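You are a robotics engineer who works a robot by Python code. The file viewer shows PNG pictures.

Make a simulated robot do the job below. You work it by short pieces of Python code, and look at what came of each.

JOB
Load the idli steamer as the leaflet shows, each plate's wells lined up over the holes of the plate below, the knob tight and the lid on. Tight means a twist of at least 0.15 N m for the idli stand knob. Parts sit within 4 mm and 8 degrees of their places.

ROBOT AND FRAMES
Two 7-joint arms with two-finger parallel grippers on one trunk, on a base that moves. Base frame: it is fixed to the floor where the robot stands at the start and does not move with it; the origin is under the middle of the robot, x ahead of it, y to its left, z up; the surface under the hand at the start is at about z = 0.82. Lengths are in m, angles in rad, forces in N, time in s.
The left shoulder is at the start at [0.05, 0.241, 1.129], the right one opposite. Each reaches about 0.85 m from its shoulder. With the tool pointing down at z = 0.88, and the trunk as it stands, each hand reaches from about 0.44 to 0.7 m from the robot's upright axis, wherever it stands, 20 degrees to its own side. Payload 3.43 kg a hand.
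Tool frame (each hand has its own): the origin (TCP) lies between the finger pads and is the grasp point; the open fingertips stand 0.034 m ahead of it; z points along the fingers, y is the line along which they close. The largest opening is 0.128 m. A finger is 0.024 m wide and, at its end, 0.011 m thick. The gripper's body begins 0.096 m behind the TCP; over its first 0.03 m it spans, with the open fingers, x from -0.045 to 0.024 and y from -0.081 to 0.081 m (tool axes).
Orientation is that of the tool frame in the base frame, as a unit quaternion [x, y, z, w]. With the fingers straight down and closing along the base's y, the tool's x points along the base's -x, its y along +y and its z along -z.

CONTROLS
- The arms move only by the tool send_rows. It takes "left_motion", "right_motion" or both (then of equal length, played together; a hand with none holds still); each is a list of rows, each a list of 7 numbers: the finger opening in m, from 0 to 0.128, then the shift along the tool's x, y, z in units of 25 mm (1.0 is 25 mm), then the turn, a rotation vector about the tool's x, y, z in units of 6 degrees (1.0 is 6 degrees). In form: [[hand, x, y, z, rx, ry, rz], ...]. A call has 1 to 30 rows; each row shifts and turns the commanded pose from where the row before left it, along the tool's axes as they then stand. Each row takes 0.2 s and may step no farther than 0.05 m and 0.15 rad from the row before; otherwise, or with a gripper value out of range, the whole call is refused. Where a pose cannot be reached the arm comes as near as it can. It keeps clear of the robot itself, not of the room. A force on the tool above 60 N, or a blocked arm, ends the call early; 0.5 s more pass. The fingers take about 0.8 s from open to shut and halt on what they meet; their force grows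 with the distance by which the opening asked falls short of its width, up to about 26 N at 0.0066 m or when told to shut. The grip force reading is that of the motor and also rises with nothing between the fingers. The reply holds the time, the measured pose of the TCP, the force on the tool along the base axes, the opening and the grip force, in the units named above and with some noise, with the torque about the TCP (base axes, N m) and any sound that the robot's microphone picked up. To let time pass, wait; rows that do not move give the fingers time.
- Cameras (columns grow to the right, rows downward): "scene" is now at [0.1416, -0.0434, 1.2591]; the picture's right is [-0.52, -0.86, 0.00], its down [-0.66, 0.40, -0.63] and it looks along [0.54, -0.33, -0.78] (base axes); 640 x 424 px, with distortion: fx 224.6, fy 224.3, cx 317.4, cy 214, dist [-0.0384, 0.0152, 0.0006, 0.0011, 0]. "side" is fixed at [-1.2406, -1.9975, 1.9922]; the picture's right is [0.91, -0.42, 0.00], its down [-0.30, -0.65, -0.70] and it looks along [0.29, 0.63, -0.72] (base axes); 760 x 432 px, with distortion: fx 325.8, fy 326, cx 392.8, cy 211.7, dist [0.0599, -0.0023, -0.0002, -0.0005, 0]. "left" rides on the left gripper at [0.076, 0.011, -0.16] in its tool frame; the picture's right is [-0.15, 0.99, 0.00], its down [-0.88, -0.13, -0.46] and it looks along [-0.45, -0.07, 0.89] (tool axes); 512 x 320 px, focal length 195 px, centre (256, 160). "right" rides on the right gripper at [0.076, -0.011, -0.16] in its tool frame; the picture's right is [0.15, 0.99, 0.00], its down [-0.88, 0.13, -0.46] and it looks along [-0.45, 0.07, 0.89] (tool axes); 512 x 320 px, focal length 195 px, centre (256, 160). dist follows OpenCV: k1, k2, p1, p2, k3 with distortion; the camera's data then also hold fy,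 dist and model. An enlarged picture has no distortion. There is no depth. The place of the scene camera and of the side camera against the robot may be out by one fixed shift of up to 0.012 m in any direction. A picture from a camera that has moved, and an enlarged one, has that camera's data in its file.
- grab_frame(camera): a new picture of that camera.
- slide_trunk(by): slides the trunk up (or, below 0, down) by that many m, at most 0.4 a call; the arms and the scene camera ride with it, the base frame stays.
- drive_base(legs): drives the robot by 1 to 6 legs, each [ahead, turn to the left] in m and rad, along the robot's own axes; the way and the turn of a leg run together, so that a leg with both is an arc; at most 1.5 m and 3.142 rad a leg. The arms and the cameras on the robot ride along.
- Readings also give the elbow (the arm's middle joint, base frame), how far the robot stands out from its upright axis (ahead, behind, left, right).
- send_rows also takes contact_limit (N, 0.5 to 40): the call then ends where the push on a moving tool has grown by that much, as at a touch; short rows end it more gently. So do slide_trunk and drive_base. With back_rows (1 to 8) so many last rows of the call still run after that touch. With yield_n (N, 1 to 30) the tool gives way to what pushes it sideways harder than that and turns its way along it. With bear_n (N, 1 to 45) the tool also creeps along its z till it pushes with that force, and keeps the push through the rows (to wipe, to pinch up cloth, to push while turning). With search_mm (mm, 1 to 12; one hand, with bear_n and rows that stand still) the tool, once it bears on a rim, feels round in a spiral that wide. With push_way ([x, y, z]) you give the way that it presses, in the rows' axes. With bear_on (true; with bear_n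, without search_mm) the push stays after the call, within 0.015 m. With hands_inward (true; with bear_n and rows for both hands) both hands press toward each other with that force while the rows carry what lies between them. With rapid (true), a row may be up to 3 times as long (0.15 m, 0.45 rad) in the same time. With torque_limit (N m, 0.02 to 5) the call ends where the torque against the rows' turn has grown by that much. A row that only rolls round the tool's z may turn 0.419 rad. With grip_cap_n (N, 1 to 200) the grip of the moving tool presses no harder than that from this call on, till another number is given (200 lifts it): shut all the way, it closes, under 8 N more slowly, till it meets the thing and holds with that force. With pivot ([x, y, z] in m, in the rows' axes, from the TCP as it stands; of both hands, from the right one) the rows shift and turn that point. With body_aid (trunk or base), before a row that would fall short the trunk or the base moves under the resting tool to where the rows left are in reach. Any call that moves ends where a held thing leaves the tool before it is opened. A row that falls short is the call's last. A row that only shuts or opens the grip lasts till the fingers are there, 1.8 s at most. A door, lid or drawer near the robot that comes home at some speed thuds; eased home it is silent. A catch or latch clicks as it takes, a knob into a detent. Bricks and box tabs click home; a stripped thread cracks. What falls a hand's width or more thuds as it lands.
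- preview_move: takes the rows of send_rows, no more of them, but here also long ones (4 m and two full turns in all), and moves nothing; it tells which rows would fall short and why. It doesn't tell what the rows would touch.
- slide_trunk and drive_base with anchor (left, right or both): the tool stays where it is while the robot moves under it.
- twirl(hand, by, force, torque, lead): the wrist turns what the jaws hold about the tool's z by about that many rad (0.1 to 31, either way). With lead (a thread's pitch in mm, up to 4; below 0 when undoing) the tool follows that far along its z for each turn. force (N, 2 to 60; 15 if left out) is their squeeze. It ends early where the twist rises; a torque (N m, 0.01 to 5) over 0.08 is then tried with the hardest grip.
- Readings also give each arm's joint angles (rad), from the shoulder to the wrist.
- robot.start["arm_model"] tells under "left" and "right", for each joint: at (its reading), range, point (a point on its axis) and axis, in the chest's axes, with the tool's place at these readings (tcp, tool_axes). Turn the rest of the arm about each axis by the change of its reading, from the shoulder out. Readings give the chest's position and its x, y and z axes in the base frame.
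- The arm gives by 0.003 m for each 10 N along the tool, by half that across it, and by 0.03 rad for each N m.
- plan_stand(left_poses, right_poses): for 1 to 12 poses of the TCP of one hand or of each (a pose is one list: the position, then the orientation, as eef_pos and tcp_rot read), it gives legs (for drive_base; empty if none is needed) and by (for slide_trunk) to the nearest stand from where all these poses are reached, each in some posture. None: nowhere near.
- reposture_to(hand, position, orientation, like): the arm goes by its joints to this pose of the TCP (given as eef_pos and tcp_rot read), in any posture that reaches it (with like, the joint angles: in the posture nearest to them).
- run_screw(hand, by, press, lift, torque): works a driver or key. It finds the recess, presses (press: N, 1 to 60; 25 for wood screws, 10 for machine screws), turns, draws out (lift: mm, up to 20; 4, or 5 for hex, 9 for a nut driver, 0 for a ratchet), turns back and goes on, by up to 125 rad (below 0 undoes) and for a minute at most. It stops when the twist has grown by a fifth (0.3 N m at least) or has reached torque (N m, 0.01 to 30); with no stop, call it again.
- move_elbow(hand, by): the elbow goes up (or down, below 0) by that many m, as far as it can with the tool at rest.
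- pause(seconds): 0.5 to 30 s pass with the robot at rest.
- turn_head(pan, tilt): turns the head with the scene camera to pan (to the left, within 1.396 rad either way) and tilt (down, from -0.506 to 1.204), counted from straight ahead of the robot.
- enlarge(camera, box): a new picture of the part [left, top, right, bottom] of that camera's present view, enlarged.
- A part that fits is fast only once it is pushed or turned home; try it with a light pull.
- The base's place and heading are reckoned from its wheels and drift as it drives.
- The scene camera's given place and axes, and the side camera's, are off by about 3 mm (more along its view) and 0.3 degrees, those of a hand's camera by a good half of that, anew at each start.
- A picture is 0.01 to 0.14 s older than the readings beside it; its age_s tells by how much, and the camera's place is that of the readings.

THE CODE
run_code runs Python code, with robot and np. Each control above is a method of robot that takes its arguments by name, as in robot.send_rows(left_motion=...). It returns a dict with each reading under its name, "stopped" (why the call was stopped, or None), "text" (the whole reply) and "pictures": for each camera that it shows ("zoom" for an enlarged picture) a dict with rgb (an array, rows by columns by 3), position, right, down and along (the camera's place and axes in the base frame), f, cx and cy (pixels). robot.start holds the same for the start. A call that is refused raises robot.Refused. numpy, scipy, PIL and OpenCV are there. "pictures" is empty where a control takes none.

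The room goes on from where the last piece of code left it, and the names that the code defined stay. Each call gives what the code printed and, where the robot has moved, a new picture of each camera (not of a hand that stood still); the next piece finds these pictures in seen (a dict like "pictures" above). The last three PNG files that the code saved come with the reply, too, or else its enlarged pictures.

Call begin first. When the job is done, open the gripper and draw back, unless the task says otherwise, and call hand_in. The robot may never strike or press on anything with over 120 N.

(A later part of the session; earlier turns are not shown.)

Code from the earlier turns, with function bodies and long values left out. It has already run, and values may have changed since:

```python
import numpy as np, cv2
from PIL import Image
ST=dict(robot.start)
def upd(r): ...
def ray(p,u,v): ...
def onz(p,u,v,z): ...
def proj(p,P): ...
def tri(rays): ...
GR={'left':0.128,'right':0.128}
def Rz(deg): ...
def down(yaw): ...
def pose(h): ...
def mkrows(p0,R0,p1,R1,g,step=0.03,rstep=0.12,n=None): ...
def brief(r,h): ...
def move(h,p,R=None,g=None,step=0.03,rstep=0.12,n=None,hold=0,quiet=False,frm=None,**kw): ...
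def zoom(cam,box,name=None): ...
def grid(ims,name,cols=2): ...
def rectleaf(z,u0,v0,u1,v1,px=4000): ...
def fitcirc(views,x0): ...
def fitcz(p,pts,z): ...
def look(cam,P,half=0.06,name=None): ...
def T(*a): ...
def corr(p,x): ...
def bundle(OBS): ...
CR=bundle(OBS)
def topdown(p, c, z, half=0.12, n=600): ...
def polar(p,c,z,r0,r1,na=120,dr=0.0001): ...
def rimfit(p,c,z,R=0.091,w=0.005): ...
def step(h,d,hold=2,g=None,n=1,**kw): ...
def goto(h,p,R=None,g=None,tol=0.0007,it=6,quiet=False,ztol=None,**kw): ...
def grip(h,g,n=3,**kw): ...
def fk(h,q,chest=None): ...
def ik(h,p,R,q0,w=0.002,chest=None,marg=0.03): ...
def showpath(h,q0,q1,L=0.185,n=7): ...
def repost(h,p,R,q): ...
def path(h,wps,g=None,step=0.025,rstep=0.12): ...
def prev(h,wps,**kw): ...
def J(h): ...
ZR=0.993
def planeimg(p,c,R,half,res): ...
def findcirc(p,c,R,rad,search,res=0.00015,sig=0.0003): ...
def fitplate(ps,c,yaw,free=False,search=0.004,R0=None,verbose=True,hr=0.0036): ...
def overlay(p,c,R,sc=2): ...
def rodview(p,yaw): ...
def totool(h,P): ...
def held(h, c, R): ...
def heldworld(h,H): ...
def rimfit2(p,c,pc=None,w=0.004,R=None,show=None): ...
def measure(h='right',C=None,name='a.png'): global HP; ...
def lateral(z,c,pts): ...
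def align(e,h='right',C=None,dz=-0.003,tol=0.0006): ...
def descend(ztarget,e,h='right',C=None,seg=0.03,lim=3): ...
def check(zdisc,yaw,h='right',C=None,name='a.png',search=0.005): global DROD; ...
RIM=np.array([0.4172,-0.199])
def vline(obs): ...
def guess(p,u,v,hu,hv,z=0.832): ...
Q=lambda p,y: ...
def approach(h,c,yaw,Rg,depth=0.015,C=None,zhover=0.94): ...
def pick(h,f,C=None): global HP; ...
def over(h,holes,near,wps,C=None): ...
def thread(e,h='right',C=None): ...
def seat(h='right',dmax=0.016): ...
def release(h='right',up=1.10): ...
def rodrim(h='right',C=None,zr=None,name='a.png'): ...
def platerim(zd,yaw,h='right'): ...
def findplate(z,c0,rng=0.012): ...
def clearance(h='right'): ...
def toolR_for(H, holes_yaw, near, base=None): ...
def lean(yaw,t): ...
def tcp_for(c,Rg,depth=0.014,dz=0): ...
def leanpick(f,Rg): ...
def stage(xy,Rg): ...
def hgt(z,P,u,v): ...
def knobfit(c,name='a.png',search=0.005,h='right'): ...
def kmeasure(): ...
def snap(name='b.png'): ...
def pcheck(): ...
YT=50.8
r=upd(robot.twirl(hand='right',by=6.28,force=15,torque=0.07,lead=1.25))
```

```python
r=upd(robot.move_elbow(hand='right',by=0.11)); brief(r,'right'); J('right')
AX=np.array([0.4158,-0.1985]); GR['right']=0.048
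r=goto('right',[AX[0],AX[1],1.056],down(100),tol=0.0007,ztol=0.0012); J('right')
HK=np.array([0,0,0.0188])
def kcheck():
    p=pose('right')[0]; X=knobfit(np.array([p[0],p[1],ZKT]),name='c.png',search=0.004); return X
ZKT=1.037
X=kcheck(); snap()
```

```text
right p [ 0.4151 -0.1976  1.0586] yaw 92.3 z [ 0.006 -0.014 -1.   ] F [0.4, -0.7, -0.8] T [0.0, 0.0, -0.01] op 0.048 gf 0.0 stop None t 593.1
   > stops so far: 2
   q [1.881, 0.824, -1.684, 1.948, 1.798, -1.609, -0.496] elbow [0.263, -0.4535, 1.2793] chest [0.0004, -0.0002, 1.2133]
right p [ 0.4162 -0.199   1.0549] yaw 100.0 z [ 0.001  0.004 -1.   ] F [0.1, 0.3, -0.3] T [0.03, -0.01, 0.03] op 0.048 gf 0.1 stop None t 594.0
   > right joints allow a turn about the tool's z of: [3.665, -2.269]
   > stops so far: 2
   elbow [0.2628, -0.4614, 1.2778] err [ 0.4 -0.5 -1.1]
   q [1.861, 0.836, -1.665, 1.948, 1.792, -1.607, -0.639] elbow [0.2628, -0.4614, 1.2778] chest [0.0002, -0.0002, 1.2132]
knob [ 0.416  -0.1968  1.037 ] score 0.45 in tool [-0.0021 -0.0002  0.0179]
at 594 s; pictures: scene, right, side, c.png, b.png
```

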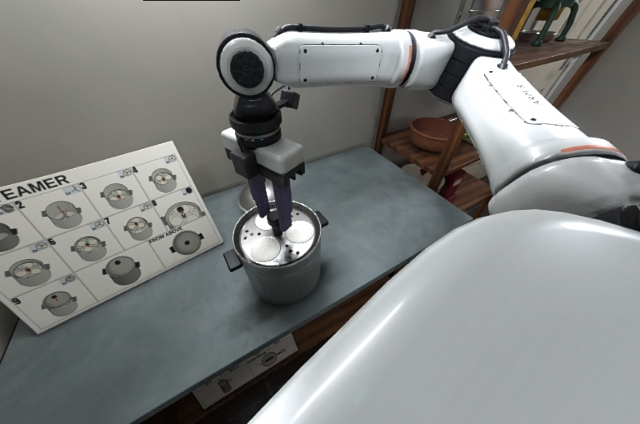

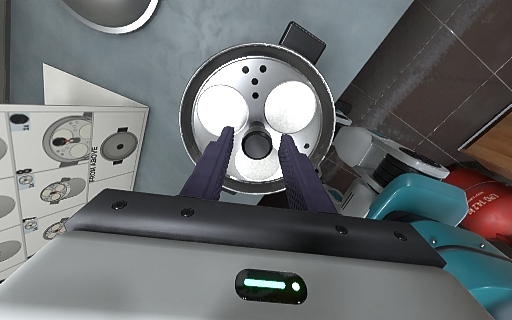

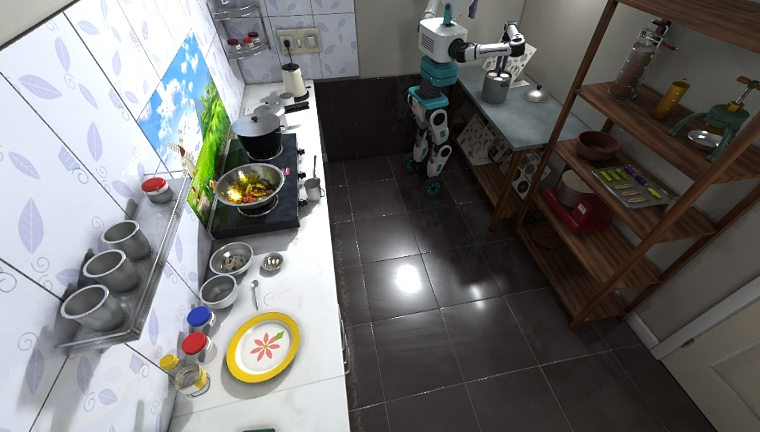

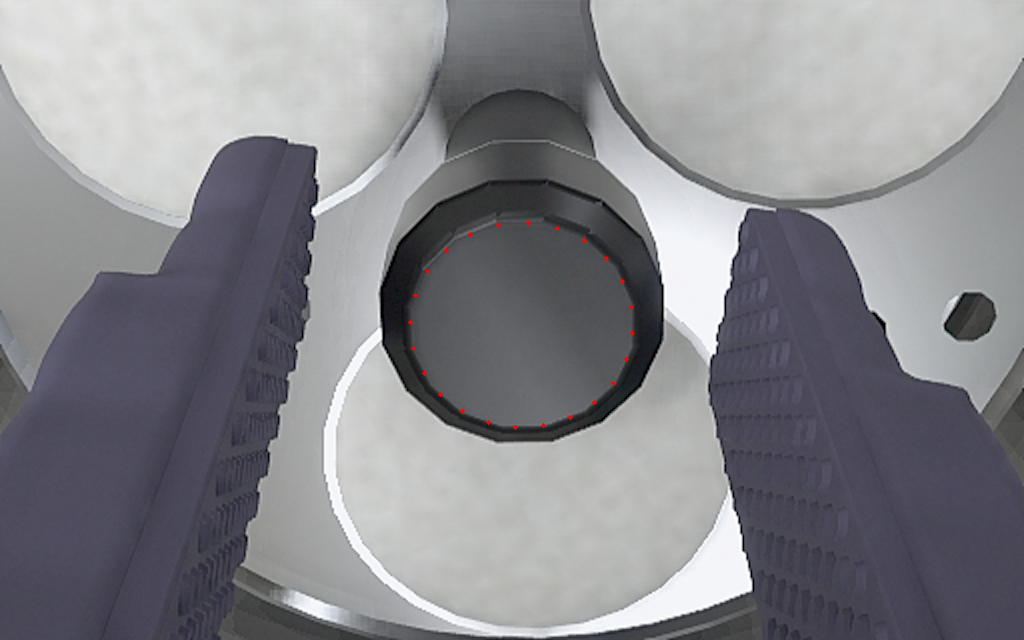

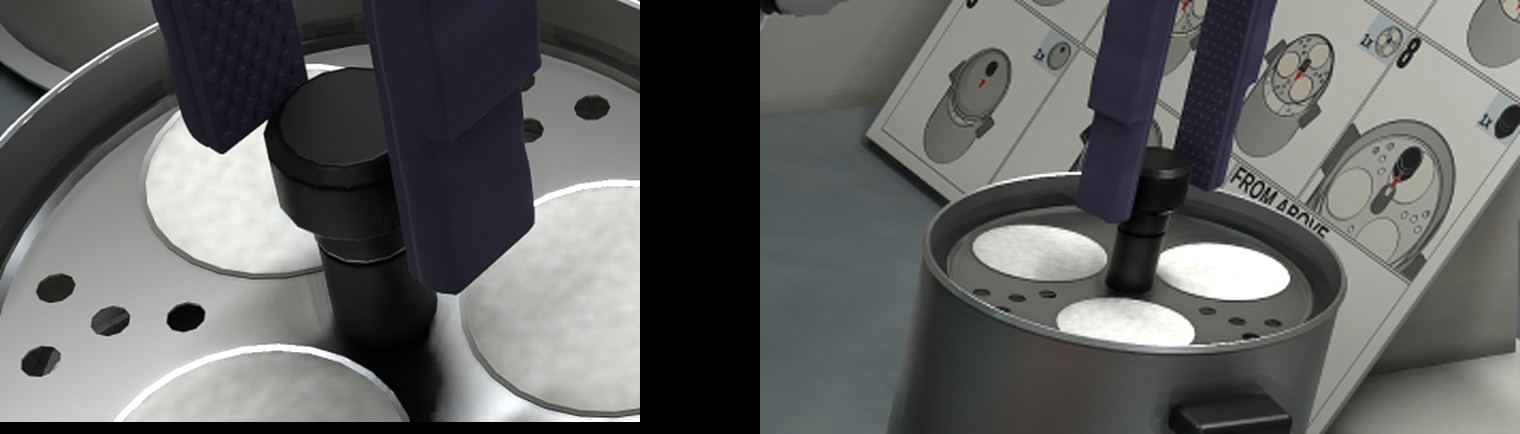

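```python
step('right',[0,0.001,0])
def pyaw(guess):
    b=corr(look('right',[RIM[0],RIM[1],0.981],0.09),CR)
    for g in (guess,guess-4,guess-8,guess-12,guess-17,guess+4):
        f=fitplate(b,np.r_[RIM,0.981],g,free='z',search=0.004,verbose=False)
        if f is not None and np.linalg.norm(f[0]-np.r_[RIM,0.981])<0.006: 
            Image.fromarray(overlay(b,f[0],f[1])).save('a.png'); return f[2]
    Image.fromarray(b['rgb']).save('a.png'); return None
def tyaw():
    x=pose('right')[1].apply([-1,0,0]); return np.degrees(np.arctan2(x[1],x[0]))
def turn(deg,bear,tl,per=5.0):
    n=int(round(deg/per))
    r=upd(robot.send_rows(right_motion=[[0.0,0,0,0,0,0,per/6]]*n,bear_n=bear,torque_limit=tl,bear_on=True))
    T0=ST['right_ft_torque']; st=r['stopped']
    extra=[l for l in r['text'].split('\n') if not any(l.startswith(k) for k in ('clock','left_','right_','right joints','trunk travel','robot x','stands out','chest','head pan','stops so','stopped'))]
    upd(robot.pause(seconds=0.6))
    y=pyaw(YT)
    print('tool yaw %.1f'%tyaw(),'p',ST['right_eef_pos'],'F',ST['right_ft_force'],'T',T0,ST['right_ft_torque'],'plate',y and round(y,1),st,extra)
    return st,y
grip('right',0.036,2); grip('right',0.0,4,grip_cap_n=200)
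r=upd(robot.send_rows(right_motion=[[0.0,0,0,0,0,0,0]]*4,bear_n=6,bear_on=True)); brief(r,'right')
while tyaw()>-50:
    st,y=turn(40,6,0.1)
    if st or y is None or abs(y-YT)>1: break
J('right');snap()
```

```text
right p [ 0.4179 -0.1971  1.0537] yaw 100.0 z [ 0.001  0.004 -1.   ] F [0.7, 0.4, 0.5] T [-0.02, 0.02, 0.01] op 0.0362 gf 0.1 stop None t 595.7
   > right joints allow a turn about the tool's z of: [3.665, -2.269]
   > stops so far: 2
right p [ 0.4157 -0.1971  1.0557] yaw 100.0 z [ 0.001  0.004 -1.   ] F [-2.3, -0.3, -0.3] T [0.01, 0.04, 0.04] op 0.0313 gf 26.8 stop None t 597.1
   > right joints allow a turn about the tool's z of: [3.665, -2.269]
   > stops so far: 2
right p [ 0.4155 -0.1972  1.0556] yaw 100.0 z [ 0.001  0.004 -1.   ] F [-0.4, -1.0, 5.0] T [-0.02, 0.1, 0.03] op 0.0313 gf 26.4 stop None t 598.1
   > right joints allow a turn about the tool's z of: [3.665, -2.269]
   > stops so far: 2
tool yaw 60.1 p [0.4158, -0.1973, 1.0555] F [-1.2, -1.4, 6.1] T [-0.06, 0.05, 0.03] [-0.03, 0.08, 0.04] plate 50.9 None []
tool yaw 19.9 p [0.4161, -0.1974, 1.0553] F [-1.2, -2.3, 6.4] T [-0.21, -0.07, 0.0] [-0.21, -0.04, 0.03] plate 50.7 None []
tool yaw -19.9 p [0.4163, -0.1979, 1.0545] F [0.4, -1.9, 5.1] T [-0.23, -0.04, 0.04] [-0.21, -0.02, 0.01] plate 50.8 None []
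tool yaw -59.9 p [0.4161, -0.1979, 1.0543] F [-0.4, -3.8, 7.3] T [-0.01, 0.13, -0.02] [-0.06, 0.08, -0.02] plate 50.7 None []
   q [1.895, 0.829, -1.716, 1.944, 1.808, -1.58, 2.145] elbow [0.2624, -0.4556, 1.2809] chest [-0.0002, -0.0005, 1.2133]
at 609 s; pictures: scene, right, side, a.png, b.png
```

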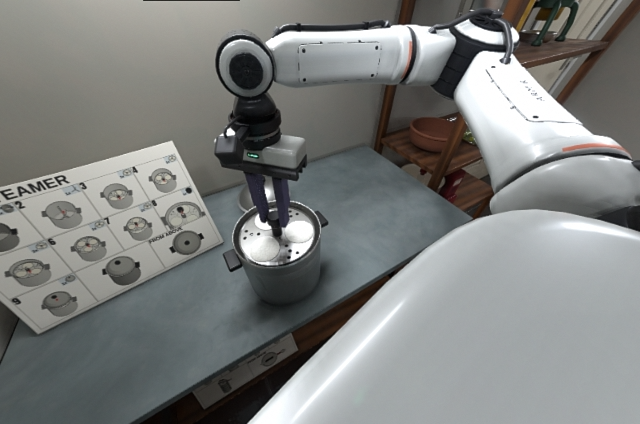

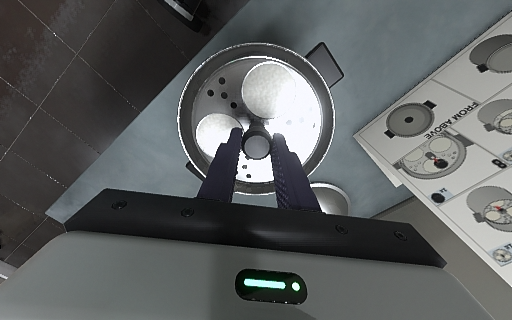

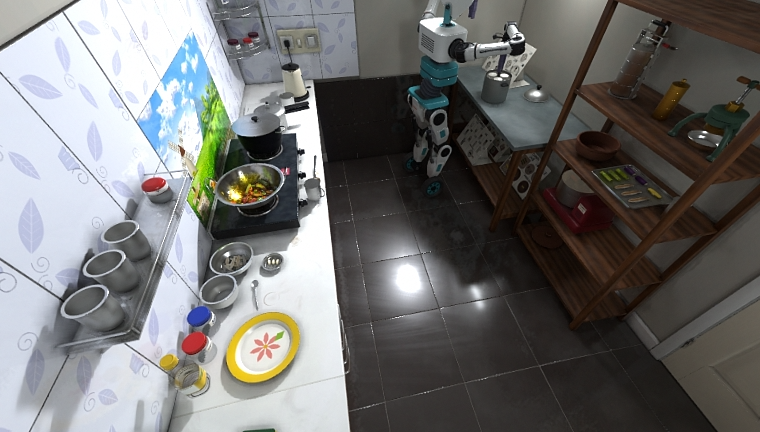

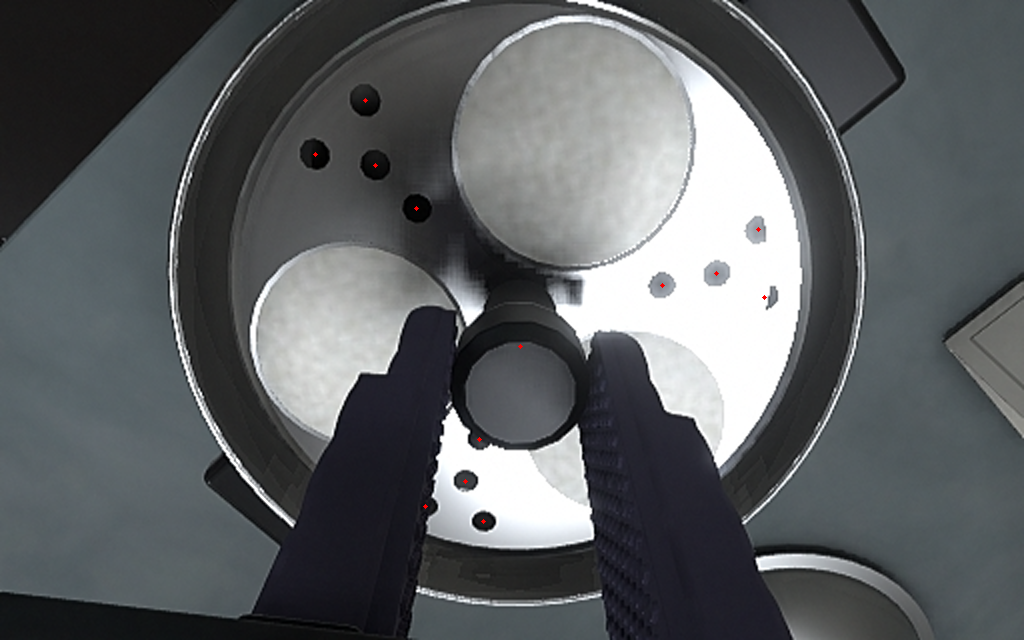

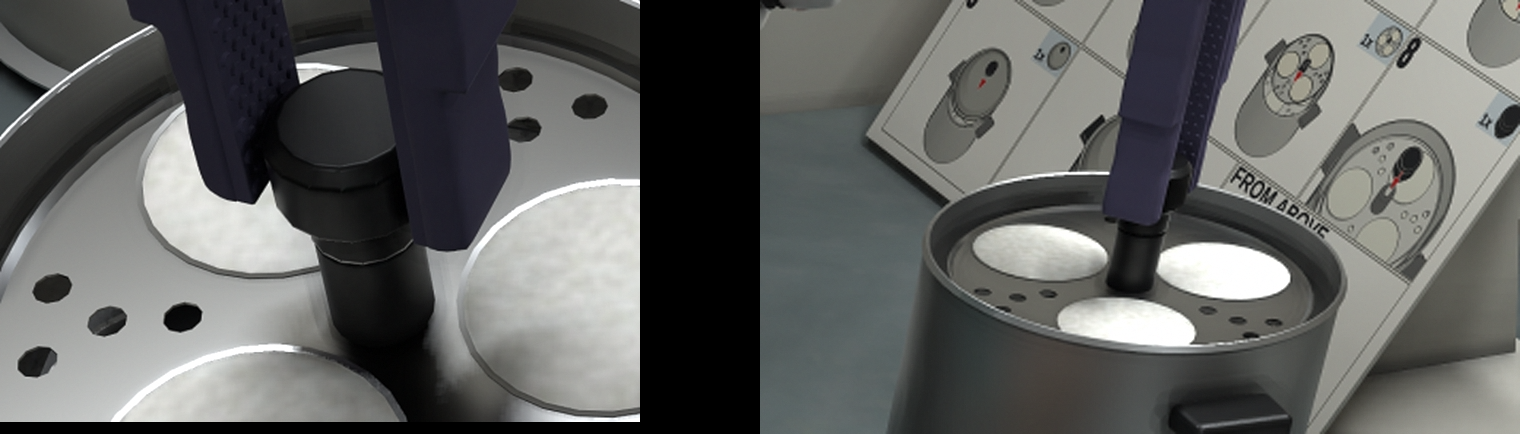

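```python
AX=np.array([0.4158,-0.1984])
def regrip(yaw=100,z=1.0545,bear=6):
    grip('right',0.048,3)
    if ST['right_elbow'][2]<1.24: upd(robot.move_elbow(hand='right',by=0.06))
    y0=tyaw()
    move('right',[AX[0],AX[1],z],down((y0+yaw)/2),rstep=0.14,quiet=True)
    goto('right',[AX[0],AX[1],z],down(yaw),rstep=0.14,tol=0.0007,ztol=0.0012,it=4)
    grip('right',0.036,2); grip('right',0.0,4)
    r=upd(robot.send_rows(right_motion=[[0.0,0,0,0,0,0,0]]*4,bear_n=bear,bear_on=True)); brief(r,'right')
regrip()
while tyaw()>-50:
    st,y=turn(32,6,0.1,per=4)
    if st or y is None or abs(y-YT)>1: break
J('right');snap()
```

```text
right p [ 0.4175 -0.1955  1.0514] yaw -59.9 z [ 0.002  0.003 -1.   ] F [0.9, -0.5, 0.3] T [-0.01, 0.02, 0.02] op 0.0483 gf 0.1 stop None t 609.8
   > right joints allow a turn about the tool's z of: [0.873, -5.061]
   > stops so far: 2
right p [ 0.4162 -0.1983  1.0546] yaw 100.1 z [ 0.002 -0.001 -1.   ] F [-0.5, 0.2, 0.0] T [-0.02, -0.01, 0.03] op 0.0483 gf 0.0 stop None t 616.9
   > right joints allow a turn about the tool's z of: [3.665, -2.269]
   > stops so far: 2
   elbow [0.2675, -0.4586, 1.2578] err [0.4 0.1 0.1]
right p [ 0.4162 -0.1983  1.0545] yaw 100.1 z [ 0.    -0.003 -1.   ] F [0.7, -0.7, -0.2] T [0.02, 0.03, -0.05] op 0.0361 gf 0.0 stop None t 617.9
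   > right joints allow a turn about the tool's z of: [3.665, -2.269]
   > stops so far: 2
right p [ 0.4165 -0.1983  1.0545] yaw 100.1 z [ 0.002 -0.001 -1.   ] F [2.3, 0.4, 0.0] T [0.03, 0.0, -0.04] op 0.0297 gf 26.6 stop None t 619.3
   > right joints allow a turn about the tool's z of: [3.665, -2.269]
   > stops so far: 2
right p [ 0.4165 -0.1982  1.0545] yaw 100.1 z [ 0.004 -0.001 -1.   ] F [-0.4, -0.7, 6.1] T [0.0, -0.04, -0.03] op 0.0297 gf 25.7 stop None t 620.3
   > right joints allow a turn about the tool's z of: [3.665, -2.269]
   > stops so far: 2
tool yaw 68.0 p [0.4157, -0.1993, 1.055] F [-0.8, 0.6, 6.9] T [0.01, 0.07, 0.0] [-0.04, 0.04, 0.01] plate 50.7 None []
tool yaw 36.1 p [0.4144, -0.199, 1.0546] F [-1.1, 0.0, 5.8] T [-0.06, 0.06, 0.07] [-0.06, 0.03, -0.01] plate 50.8 None []
tool yaw 4.0 p [0.4145, -0.1986, 1.0546] F [-3.6, 1.2, 5.5] T [-0.06, -0.01, 0.01] [-0.04, 0.03, 0.03] plate 50.8 None []
tool yaw -27.9 p [0.4159, -0.1986, 1.0546] F [-1.0, 2.7, 5.6] T [-0.06, 0.11, 0.01] [-0.04, 0.09, 0.02] plate 50.7 None []
tool yaw -59.6 p [0.4157, -0.1977, 1.0539] F [-0.2, 3.2, 6.2] T [0.0, 0.08, 0.02] [-0.03, 0.1, 0.0] plate 50.7 None []
   q [1.799, 0.836, -1.595, 1.941, 1.77, -1.648, 2.152] elbow [0.2668, -0.4554, 1.2638] chest [-0.0002, 0.0003, 1.2126]
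at 633 s; pictures: scene, side, a.png, b.png
```

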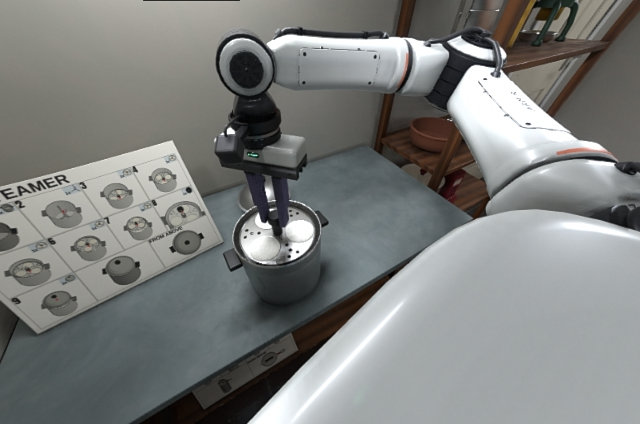

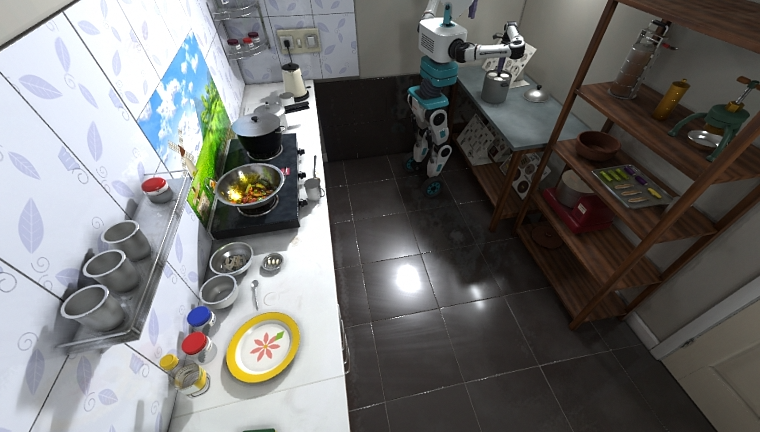

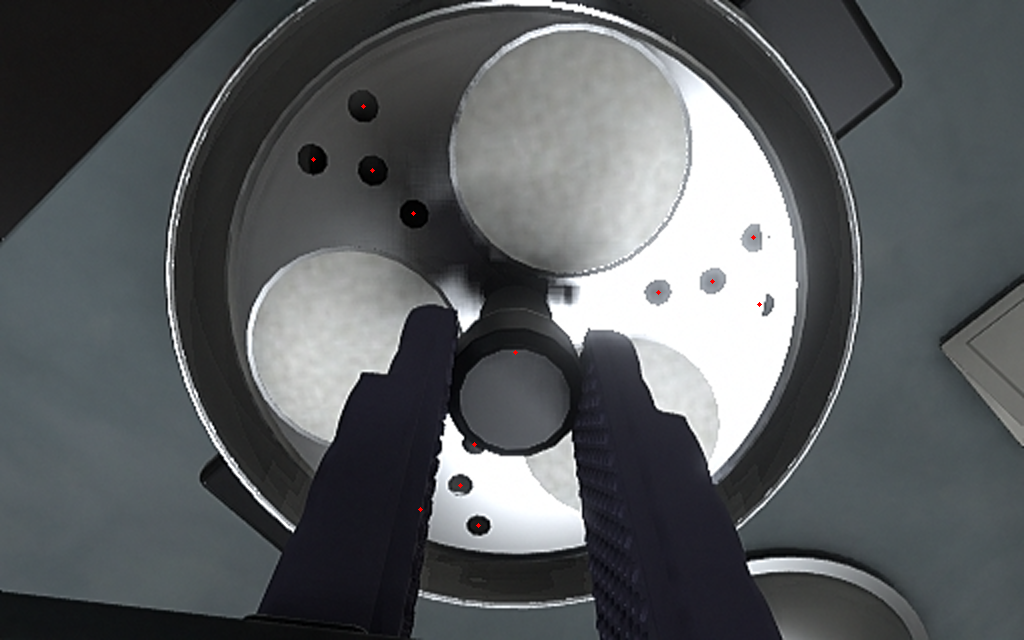

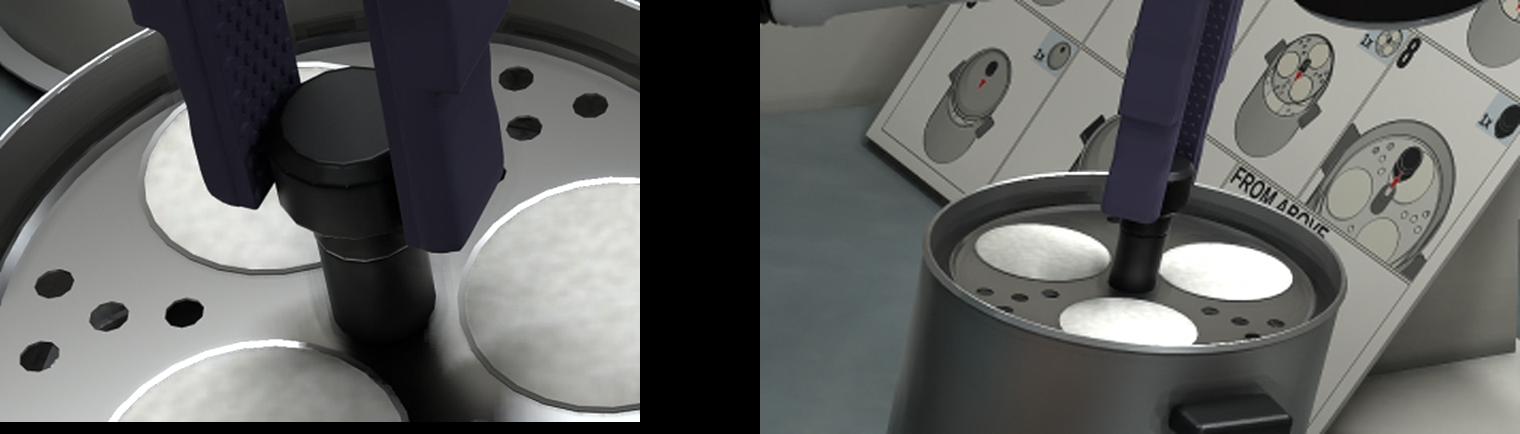

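```python
def regrip(yaw=100,z=1.0545,bear=6):
    global AX
    grip('right',0.05,3)
    if ST['right_elbow'][2]<1.24: upd(robot.move_elbow(hand='right',by=0.06))
    y0=tyaw(); cs=[]
    for yy in (y0,(y0+yaw)/2,yaw):
        move('right',[AX[0],AX[1],z],down(yy),rstep=0.14,quiet=True,hold=2)
        f,c=pcheck()
        if f: cs.append(f[0][:2])
    AX=np.mean(cs,0)+[-0.0005,0.0003]; print('axis',AX)
    goto('right',[AX[0],AX[1],z],down(yaw),rstep=0.14,tol=0.0007,ztol=0.0012,it=4)
    grip('right',0.036,2); grip('right',0.0,4)
    r=upd(robot.send_rows(right_motion=[[0.0,0,0,0,0,0,0]]*4,bear_n=bear,bear_on=True)); brief(r,'right')
regrip(bear=8)
while tyaw()>-50:
    st,y=turn(21,8,0.1,per=3)
    if st or y is None or abs(y-YT)>1: break
J('right');snap()
```

```text
right p [ 0.4154 -0.1982  1.0514] yaw -60.3 z [-0.002  0.001 -1.   ] F [0.0, 1.0, -0.3] T [0.01, -0.01, 0.0] op 0.05 gf 0.1 stop None t 634.3
   > right joints allow a turn about the tool's z of: [0.873, -5.061]
   > stops so far: 2
plate c [ 0.4173 -0.1992  0.981 ] holes yaw 50.6 n [0. 0. 1.] inl 10 / 10 med 0.11 mm
plate-rim [ 1.22 -0.02] 187 207
plate c [ 0.4184 -0.1987  0.9819] holes yaw 50.6 n [0. 0. 1.] inl 9 / 9 med 0.04 mm
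plate-rim [1.18 0.48] 108 204
plate c [ 0.4181 -0.1974  0.981 ] holes yaw 50.8 n [0. 0. 1.] inl 5 / 5 med 0.05 mm
plate-rim [0.73 0.44] 193 206
axis [ 0.41742996 -0.19815266]
right p [ 0.4176 -0.198   1.0539] yaw 99.9 z [-0.001 -0.002 -1.   ] F [-0.5, -0.9, -0.2] T [-0.01, 0.01, -0.03] op 0.05 gf 0.1 stop None t 642.7
   > right joints allow a turn about the tool's z of: [3.665, -2.269]
   > stops so far: 2
   elbow [0.2709, -0.4562, 1.2396] err [ 0.2  0.2 -0.6]
right p [ 0.4177 -0.198   1.0539] yaw 99.9 z [-0.001 -0.002 -1.   ] F [0.4, 0.6, -0.1] T [-0.02, -0.01, -0.04] op 0.0361 gf 0.1 stop None t 643.5
   > right joints allow a turn about the tool's z of: [3.665, -2.269]
   > stops so far: 2
right p [ 0.4176 -0.198   1.0539] yaw 99.9 z [-0.001 -0.002 -1.   ] F [-0.5, -0.5, 0.4] T [0.01, -0.02, 0.01] op 0.0309 gf 25.8 stop None t 644.9
   > right joints allow a turn about the tool's z of: [3.665, -2.269]
   > stops so far: 2
right p [ 0.4176 -0.198   1.0539] yaw 99.9 z [-0.001 -0.002 -1.   ] F [-0.1, -0.8, 7.3] T [-0.02, 0.13, -0.01] op 0.0309 gf 25.8 stop None t 645.9
   > right joints allow a turn about the tool's z of: [3.665, -2.269]
   > stops so far: 2
tool yaw 79.1 p [0.4173, -0.198, 1.0538] F [0.0, 0.0, 8.5] T [0.02, 0.09, 0.05] [-0.05, 0.13, 0.03] plate 50.9 None []
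tool yaw 58.2 p [0.4171, -0.1979, 1.0537] F [-1.3, 0.8, 8.0] T [-0.03, 0.11, -0.01] [-0.04, 0.12, 0.03] plate 50.6 None []
tool yaw 37.2 p [0.4159, -0.1988, 1.0533] F [-1.9, 0.0, 7.9] T [-0.06, 0.03, 0.02] [-0.09, 0.08, 0.01] plate 50.7 None []
tool yaw 16.3 p [0.4158, -0.1986, 1.0533] F [-1.7, 1.1, 7.8] T [-0.06, 0.12, 0.0] [-0.03, 0.07, 0.01] plate 50.5 None []
tool yaw -5.2 p [0.4158, -0.1983, 1.0532] F [-2.9, 0.7, 8.4] T [-0.04, 0.04, 0.04] [-0.05, 0.1, 0.01] plate 50.6 None []
tool yaw -25.9 p [0.4168, -0.1979, 1.054] F [-1.7, 0.5, 8.2] T [-0.05, 0.1, 0.01] [-0.02, 0.08, 0.01] plate 50.6 None []
tool yaw -47.0 p [0.417, -0.1977, 1.0539] F [-1.1, 1.6, 8.4] T [-0.05, 0.11, 0.02] [-0.06, 0.14, 0.06] plate 50.6 None []
tool yaw -68.0 p [0.4173, -0.1976, 1.0539] F [-0.7, 1.9, 7.5] T [-0.1, 0.15, 0.01] [-0.09, 0.11, 0.0] plate 50.5 None []
   q [1.707, 0.831, -1.473, 1.939, 1.73, -1.719, 2.311] elbow [0.2746, -0.4568, 1.24] chest [-0.0008, 0.0005, 1.2085]
at 665 s; pictures: scene, right, side, a.png, b.png
```

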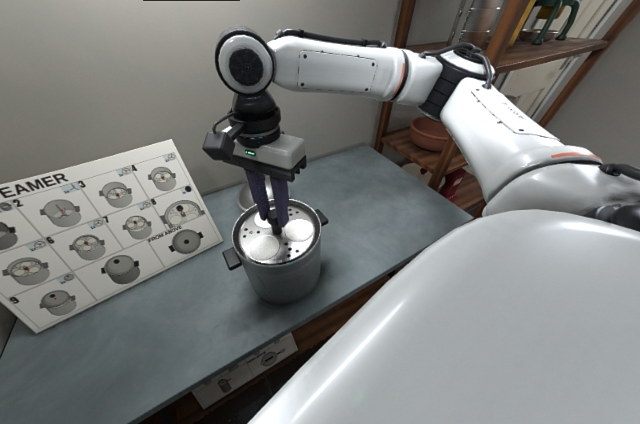

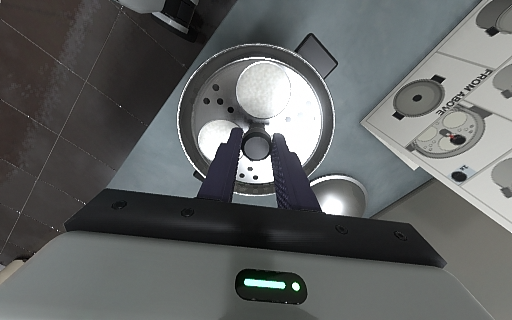

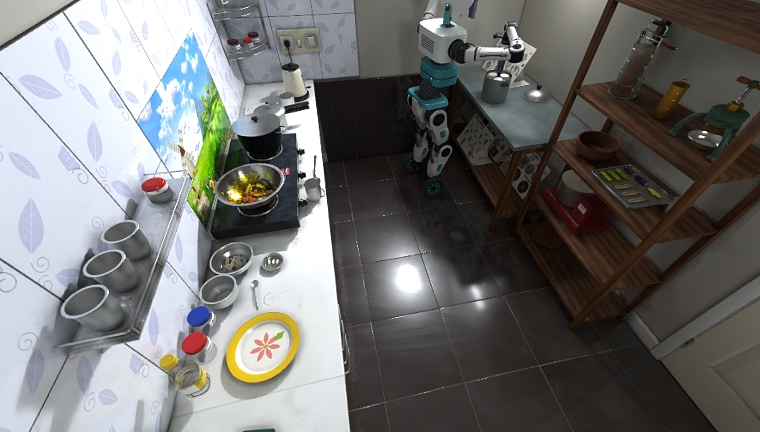

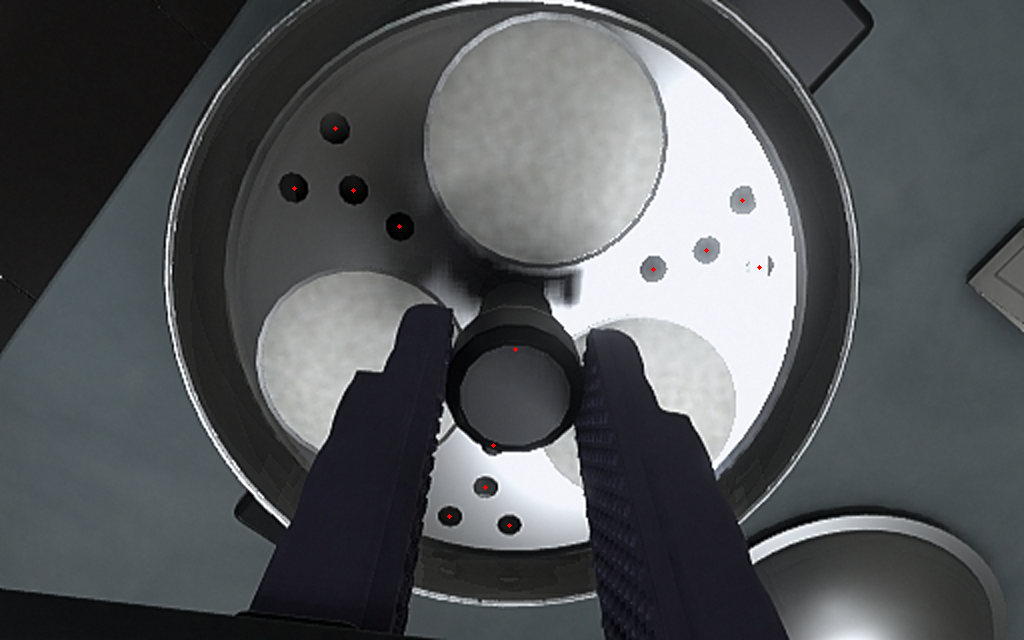

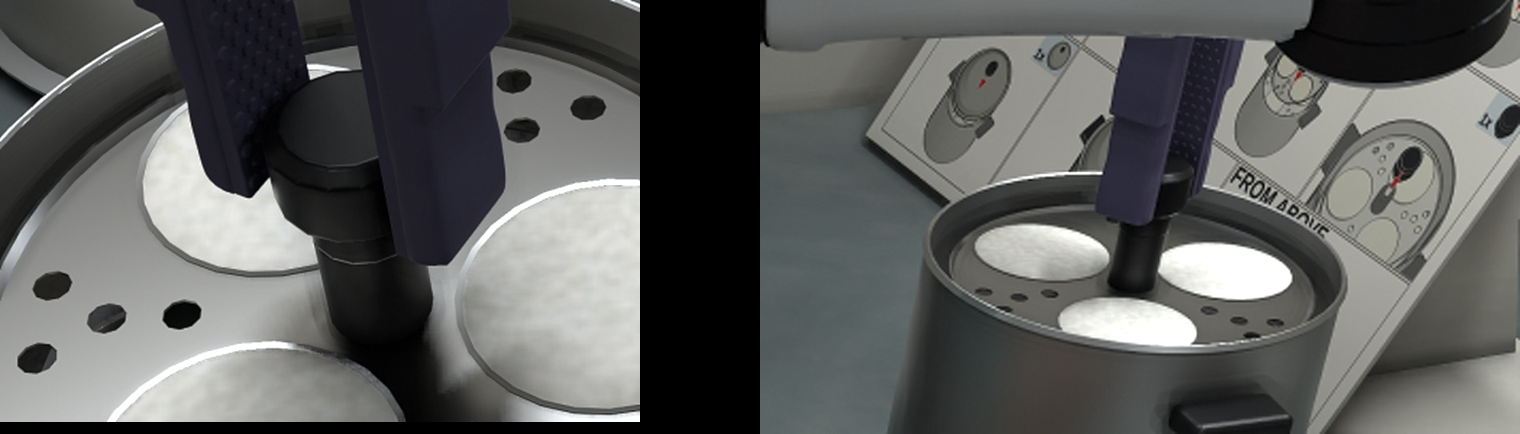

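```python
regrip(bear=10,z=1.054)
while tyaw()>-50:
    st,y=turn(15,10,0.1,per=2.5)
    if st or y is None or abs(y-YT)>1 or ST['right_ft_torque'][2]>0.1: break
J('right');snap()
```

```text
right p [ 0.4178 -0.1991  1.049 ] yaw -68.0 z [ 0.002  0.003 -1.   ] F [0.5, 0.8, 0.0] T [-0.01, 0.01, -0.01] op 0.0504 gf 0.0 stop None t 665.9
   > right joints allow a turn about the tool's z of: [0.698, -5.236]
   > stops so far: 2
plate c [ 0.4168 -0.1987  0.9814] holes yaw 50.6 n [0. 0. 1.] inl 10 / 10 med 0.11 mm
plate-rim [ 1.55 -0.21] 156 207
plate c [ 0.4182 -0.1981  0.98  ] holes yaw 50.7 n [0. 0. 1.] inl 8 / 8 med 0.04 mm
plate-rim [1.53 0.33] 185 207
plate c [ 0.4177 -0.1975  0.9805] holes yaw 50.9 n [0. 0. 1.] inl 5 / 5 med 0.04 mm
plate-rim [0.9  0.32] 158 204
axis [ 0.41709516 -0.19780281]
right p [ 0.4176 -0.1988  1.0532] yaw 100.2 z [-0.005 -0.003 -1.   ] F [-0.2, 0.1, 0.3] T [0.0, -0.01, 0.03] op 0.0504 gf 0.0 stop None t 676.8
   > right joints allow a turn about the tool's z of: [3.665, -2.269]
   > stops so far: 2
   elbow [0.2707, -0.4598, 1.2667] err [ 0.5 -1.  -0.8]
right p [ 0.4177 -0.1987  1.0531] yaw 100.2 z [-0.005 -0.003 -1.   ] F [-0.6, -0.1, 0.4] T [0.02, 0.0, -0.01] op 0.0363 gf 0.0 stop None t 677.8
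   > right joints allow a turn about the tool's z of: [3.665, -2.269]
   > stops so far: 2
right p [ 0.4176 -0.1986  1.0531] yaw 100.2 z [-0.005 -0.006 -1.   ] F [-0.5, -0.6, 0.4] T [-0.02, -0.02, 0.0] op 0.0308 gf 25.8 stop None t 679.0
   > right joints allow a turn about the tool's z of: [3.665, -2.269]
   > stops so far: 2
right p [ 0.4176 -0.1986  1.0531] yaw 100.1 z [-0.003 -0.003 -1.   ] F [-1.0, -1.8, 9.5] T [-0.07, 0.15, 0.0] op 0.0308 gf 25.8 stop None t 680.0
   > right joints allow a turn about the tool's z of: [3.665, -2.269]
   > stops so far: 2
tool yaw 85.1 p [0.4173, -0.1986, 1.053] F [-1.9, -0.4, 10.2] T [-0.03, 0.13, 0.0] [0.01, 0.19, 0.02] plate 50.6 None []
tool yaw 70.0 p [0.4171, -0.1985, 1.0529] F [-1.5, -2.0, 10.7] T [-0.06, 0.2, 0.02] [-0.05, 0.18, 0.04] plate 50.6 None []
tool yaw 55.4 p [0.4166, -0.1988, 1.0525] F [-2.4, 0.0, 10.6] T [-0.05, 0.13, 0.02] [-0.02, 0.16, 0.02] plate 50.6 None []
tool yaw 40.1 p [0.4165, -0.1987, 1.0524] F [-2.9, -0.4, 9.4] T [-0.06, 0.11, -0.01] [-0.06, 0.11, -0.01] plate 50.7 None []
tool yaw 25.2 p [0.4164, -0.1985, 1.0524] F [-2.1, -0.9, 9.1] T [-0.06, 0.15, 0.01] [-0.07, 0.11, 0.01] plate 50.6 None []
tool yaw 10.6 p [0.4163, -0.1983, 1.0523] F [-2.7, 0.1, 9.0] T [-0.04, 0.11, 0.05] [-0.07, 0.13, 0.04] plate 50.6 None []
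tool yaw -4.8 p [0.4174, -0.1975, 1.0516] F [-1.9, -0.1, 9.8] T [-0.07, 0.09, 0.09] [-0.11, 0.1, 0.03] plate 50.2 None []
tool yaw -19.5 p [0.4177, -0.1973, 1.0513] F [-3.0, -0.3, 9.3] T [-0.06, 0.1, 0.1] [-0.03, 0.06, 0.02] plate 49.8 None []
   q [1.82, 0.834, -1.639, 1.946, 1.765, -1.618, 1.452] elbow [0.2692, -0.4543, 1.2714] chest [-0.0005, -0.0005, 1.2164]
at 698 s; pictures: scene, right, side, a.png, b.png
```

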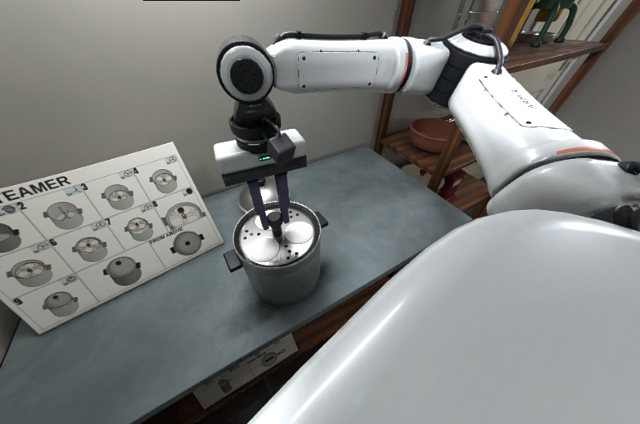

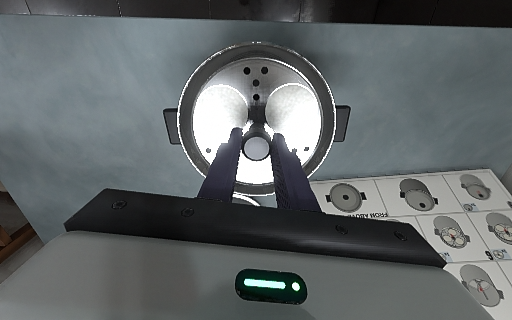

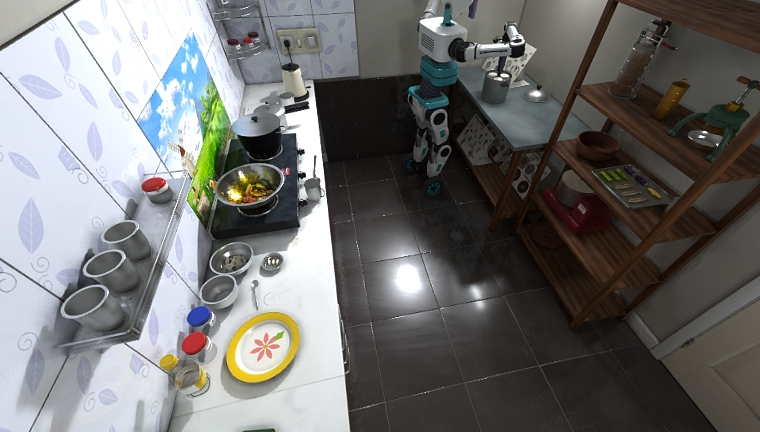

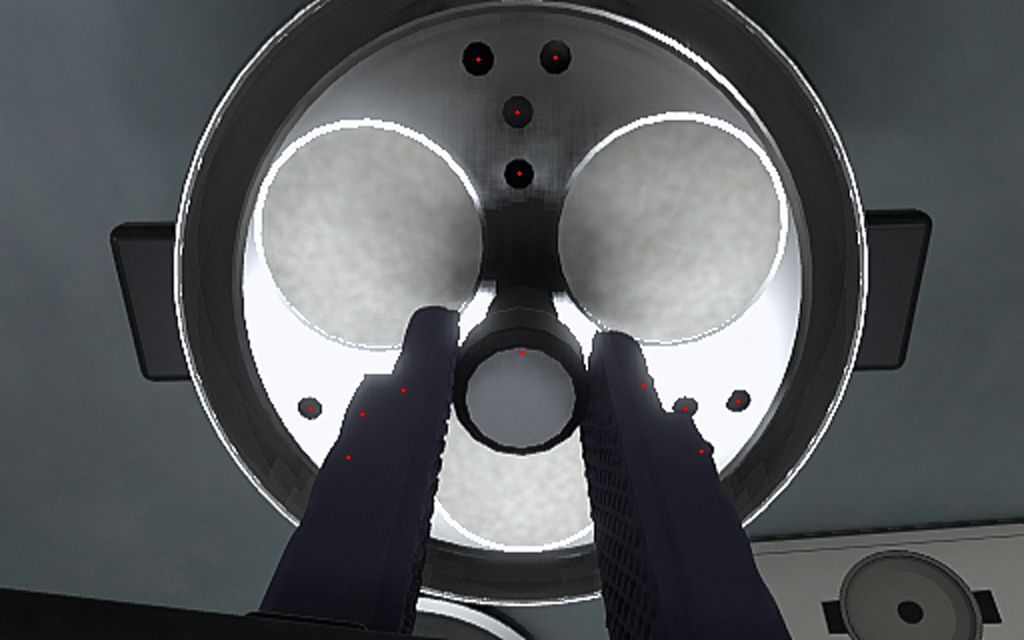

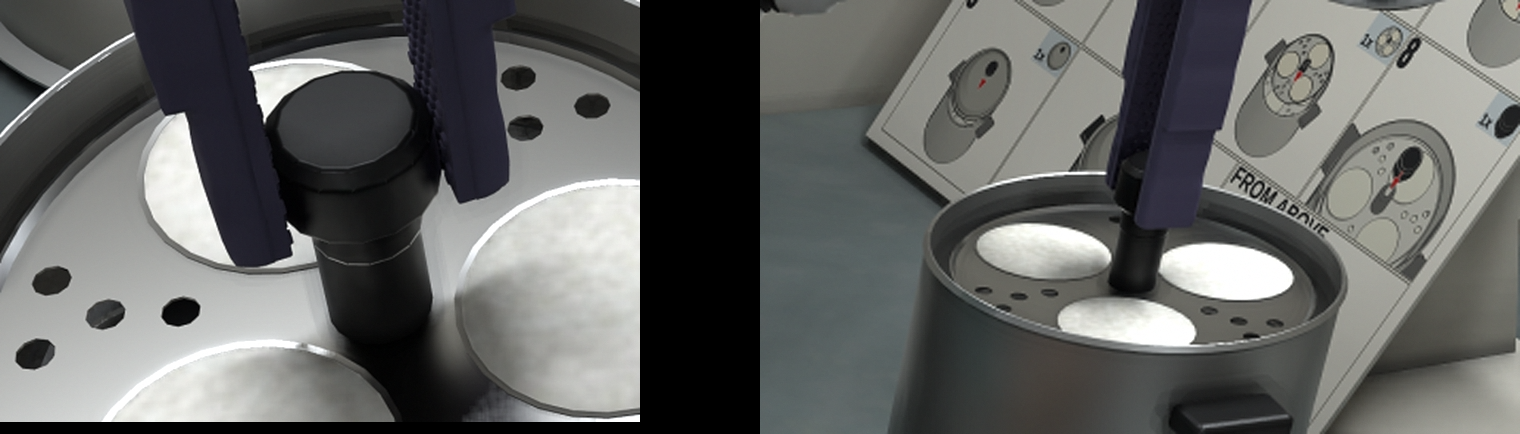

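```python
r=upd(robot.send_rows(right_motion=[[0.0,0,0,0,0,0,0]]*5,bear_n=20,bear_on=True)); brief(r,'right')
YT=49.8
for i in range(3):
    st,y=turn(20,20,0.2,per=2.5)
    if st or y is None or abs(y-YT)>3: break
    YT=y
J('right');snap()
```

```text
right p [ 0.4176 -0.1973  1.0512] yaw -19.7 z [ 0.012 -0.002 -1.   ] F [-1.9, -0.6, 19.8] T [-0.07, 0.04, -0.03] op 0.0308 gf 25.7 stop None t 699.5
   > right joints allow a turn about the tool's z of: [1.571, -4.363]
   > stops so far: 2
tool yaw -39.8 p [0.4185, -0.1973, 1.0487] F [-2.1, -1.4, 18.9] T [-0.09, -0.11, 0.13] [-0.08, -0.02, 0.09] plate 49.3 None []
tool yaw -59.7 p [0.4186, -0.1973, 1.0485] F [-1.4, -1.4, 19.4] T [-0.15, -0.05, 0.19] [-0.08, -0.05, 0.07] plate 48.1 None []
tool yaw -79.8 p [0.4184, -0.1978, 1.0476] F [-1.2, -1.2, 20.2] T [-0.17, 0.14, 0.25] [-0.19, 0.09, 0.08] plate 46.1 None []
   q [1.817, 0.836, -1.651, 1.95, 1.754, -1.602, 2.501] elbow [0.267, -0.458, 1.2669] chest [-0.0018, 0.0005, 1.2164]
at 710 s; pictures: scene, right, side, a.png, b.png
```

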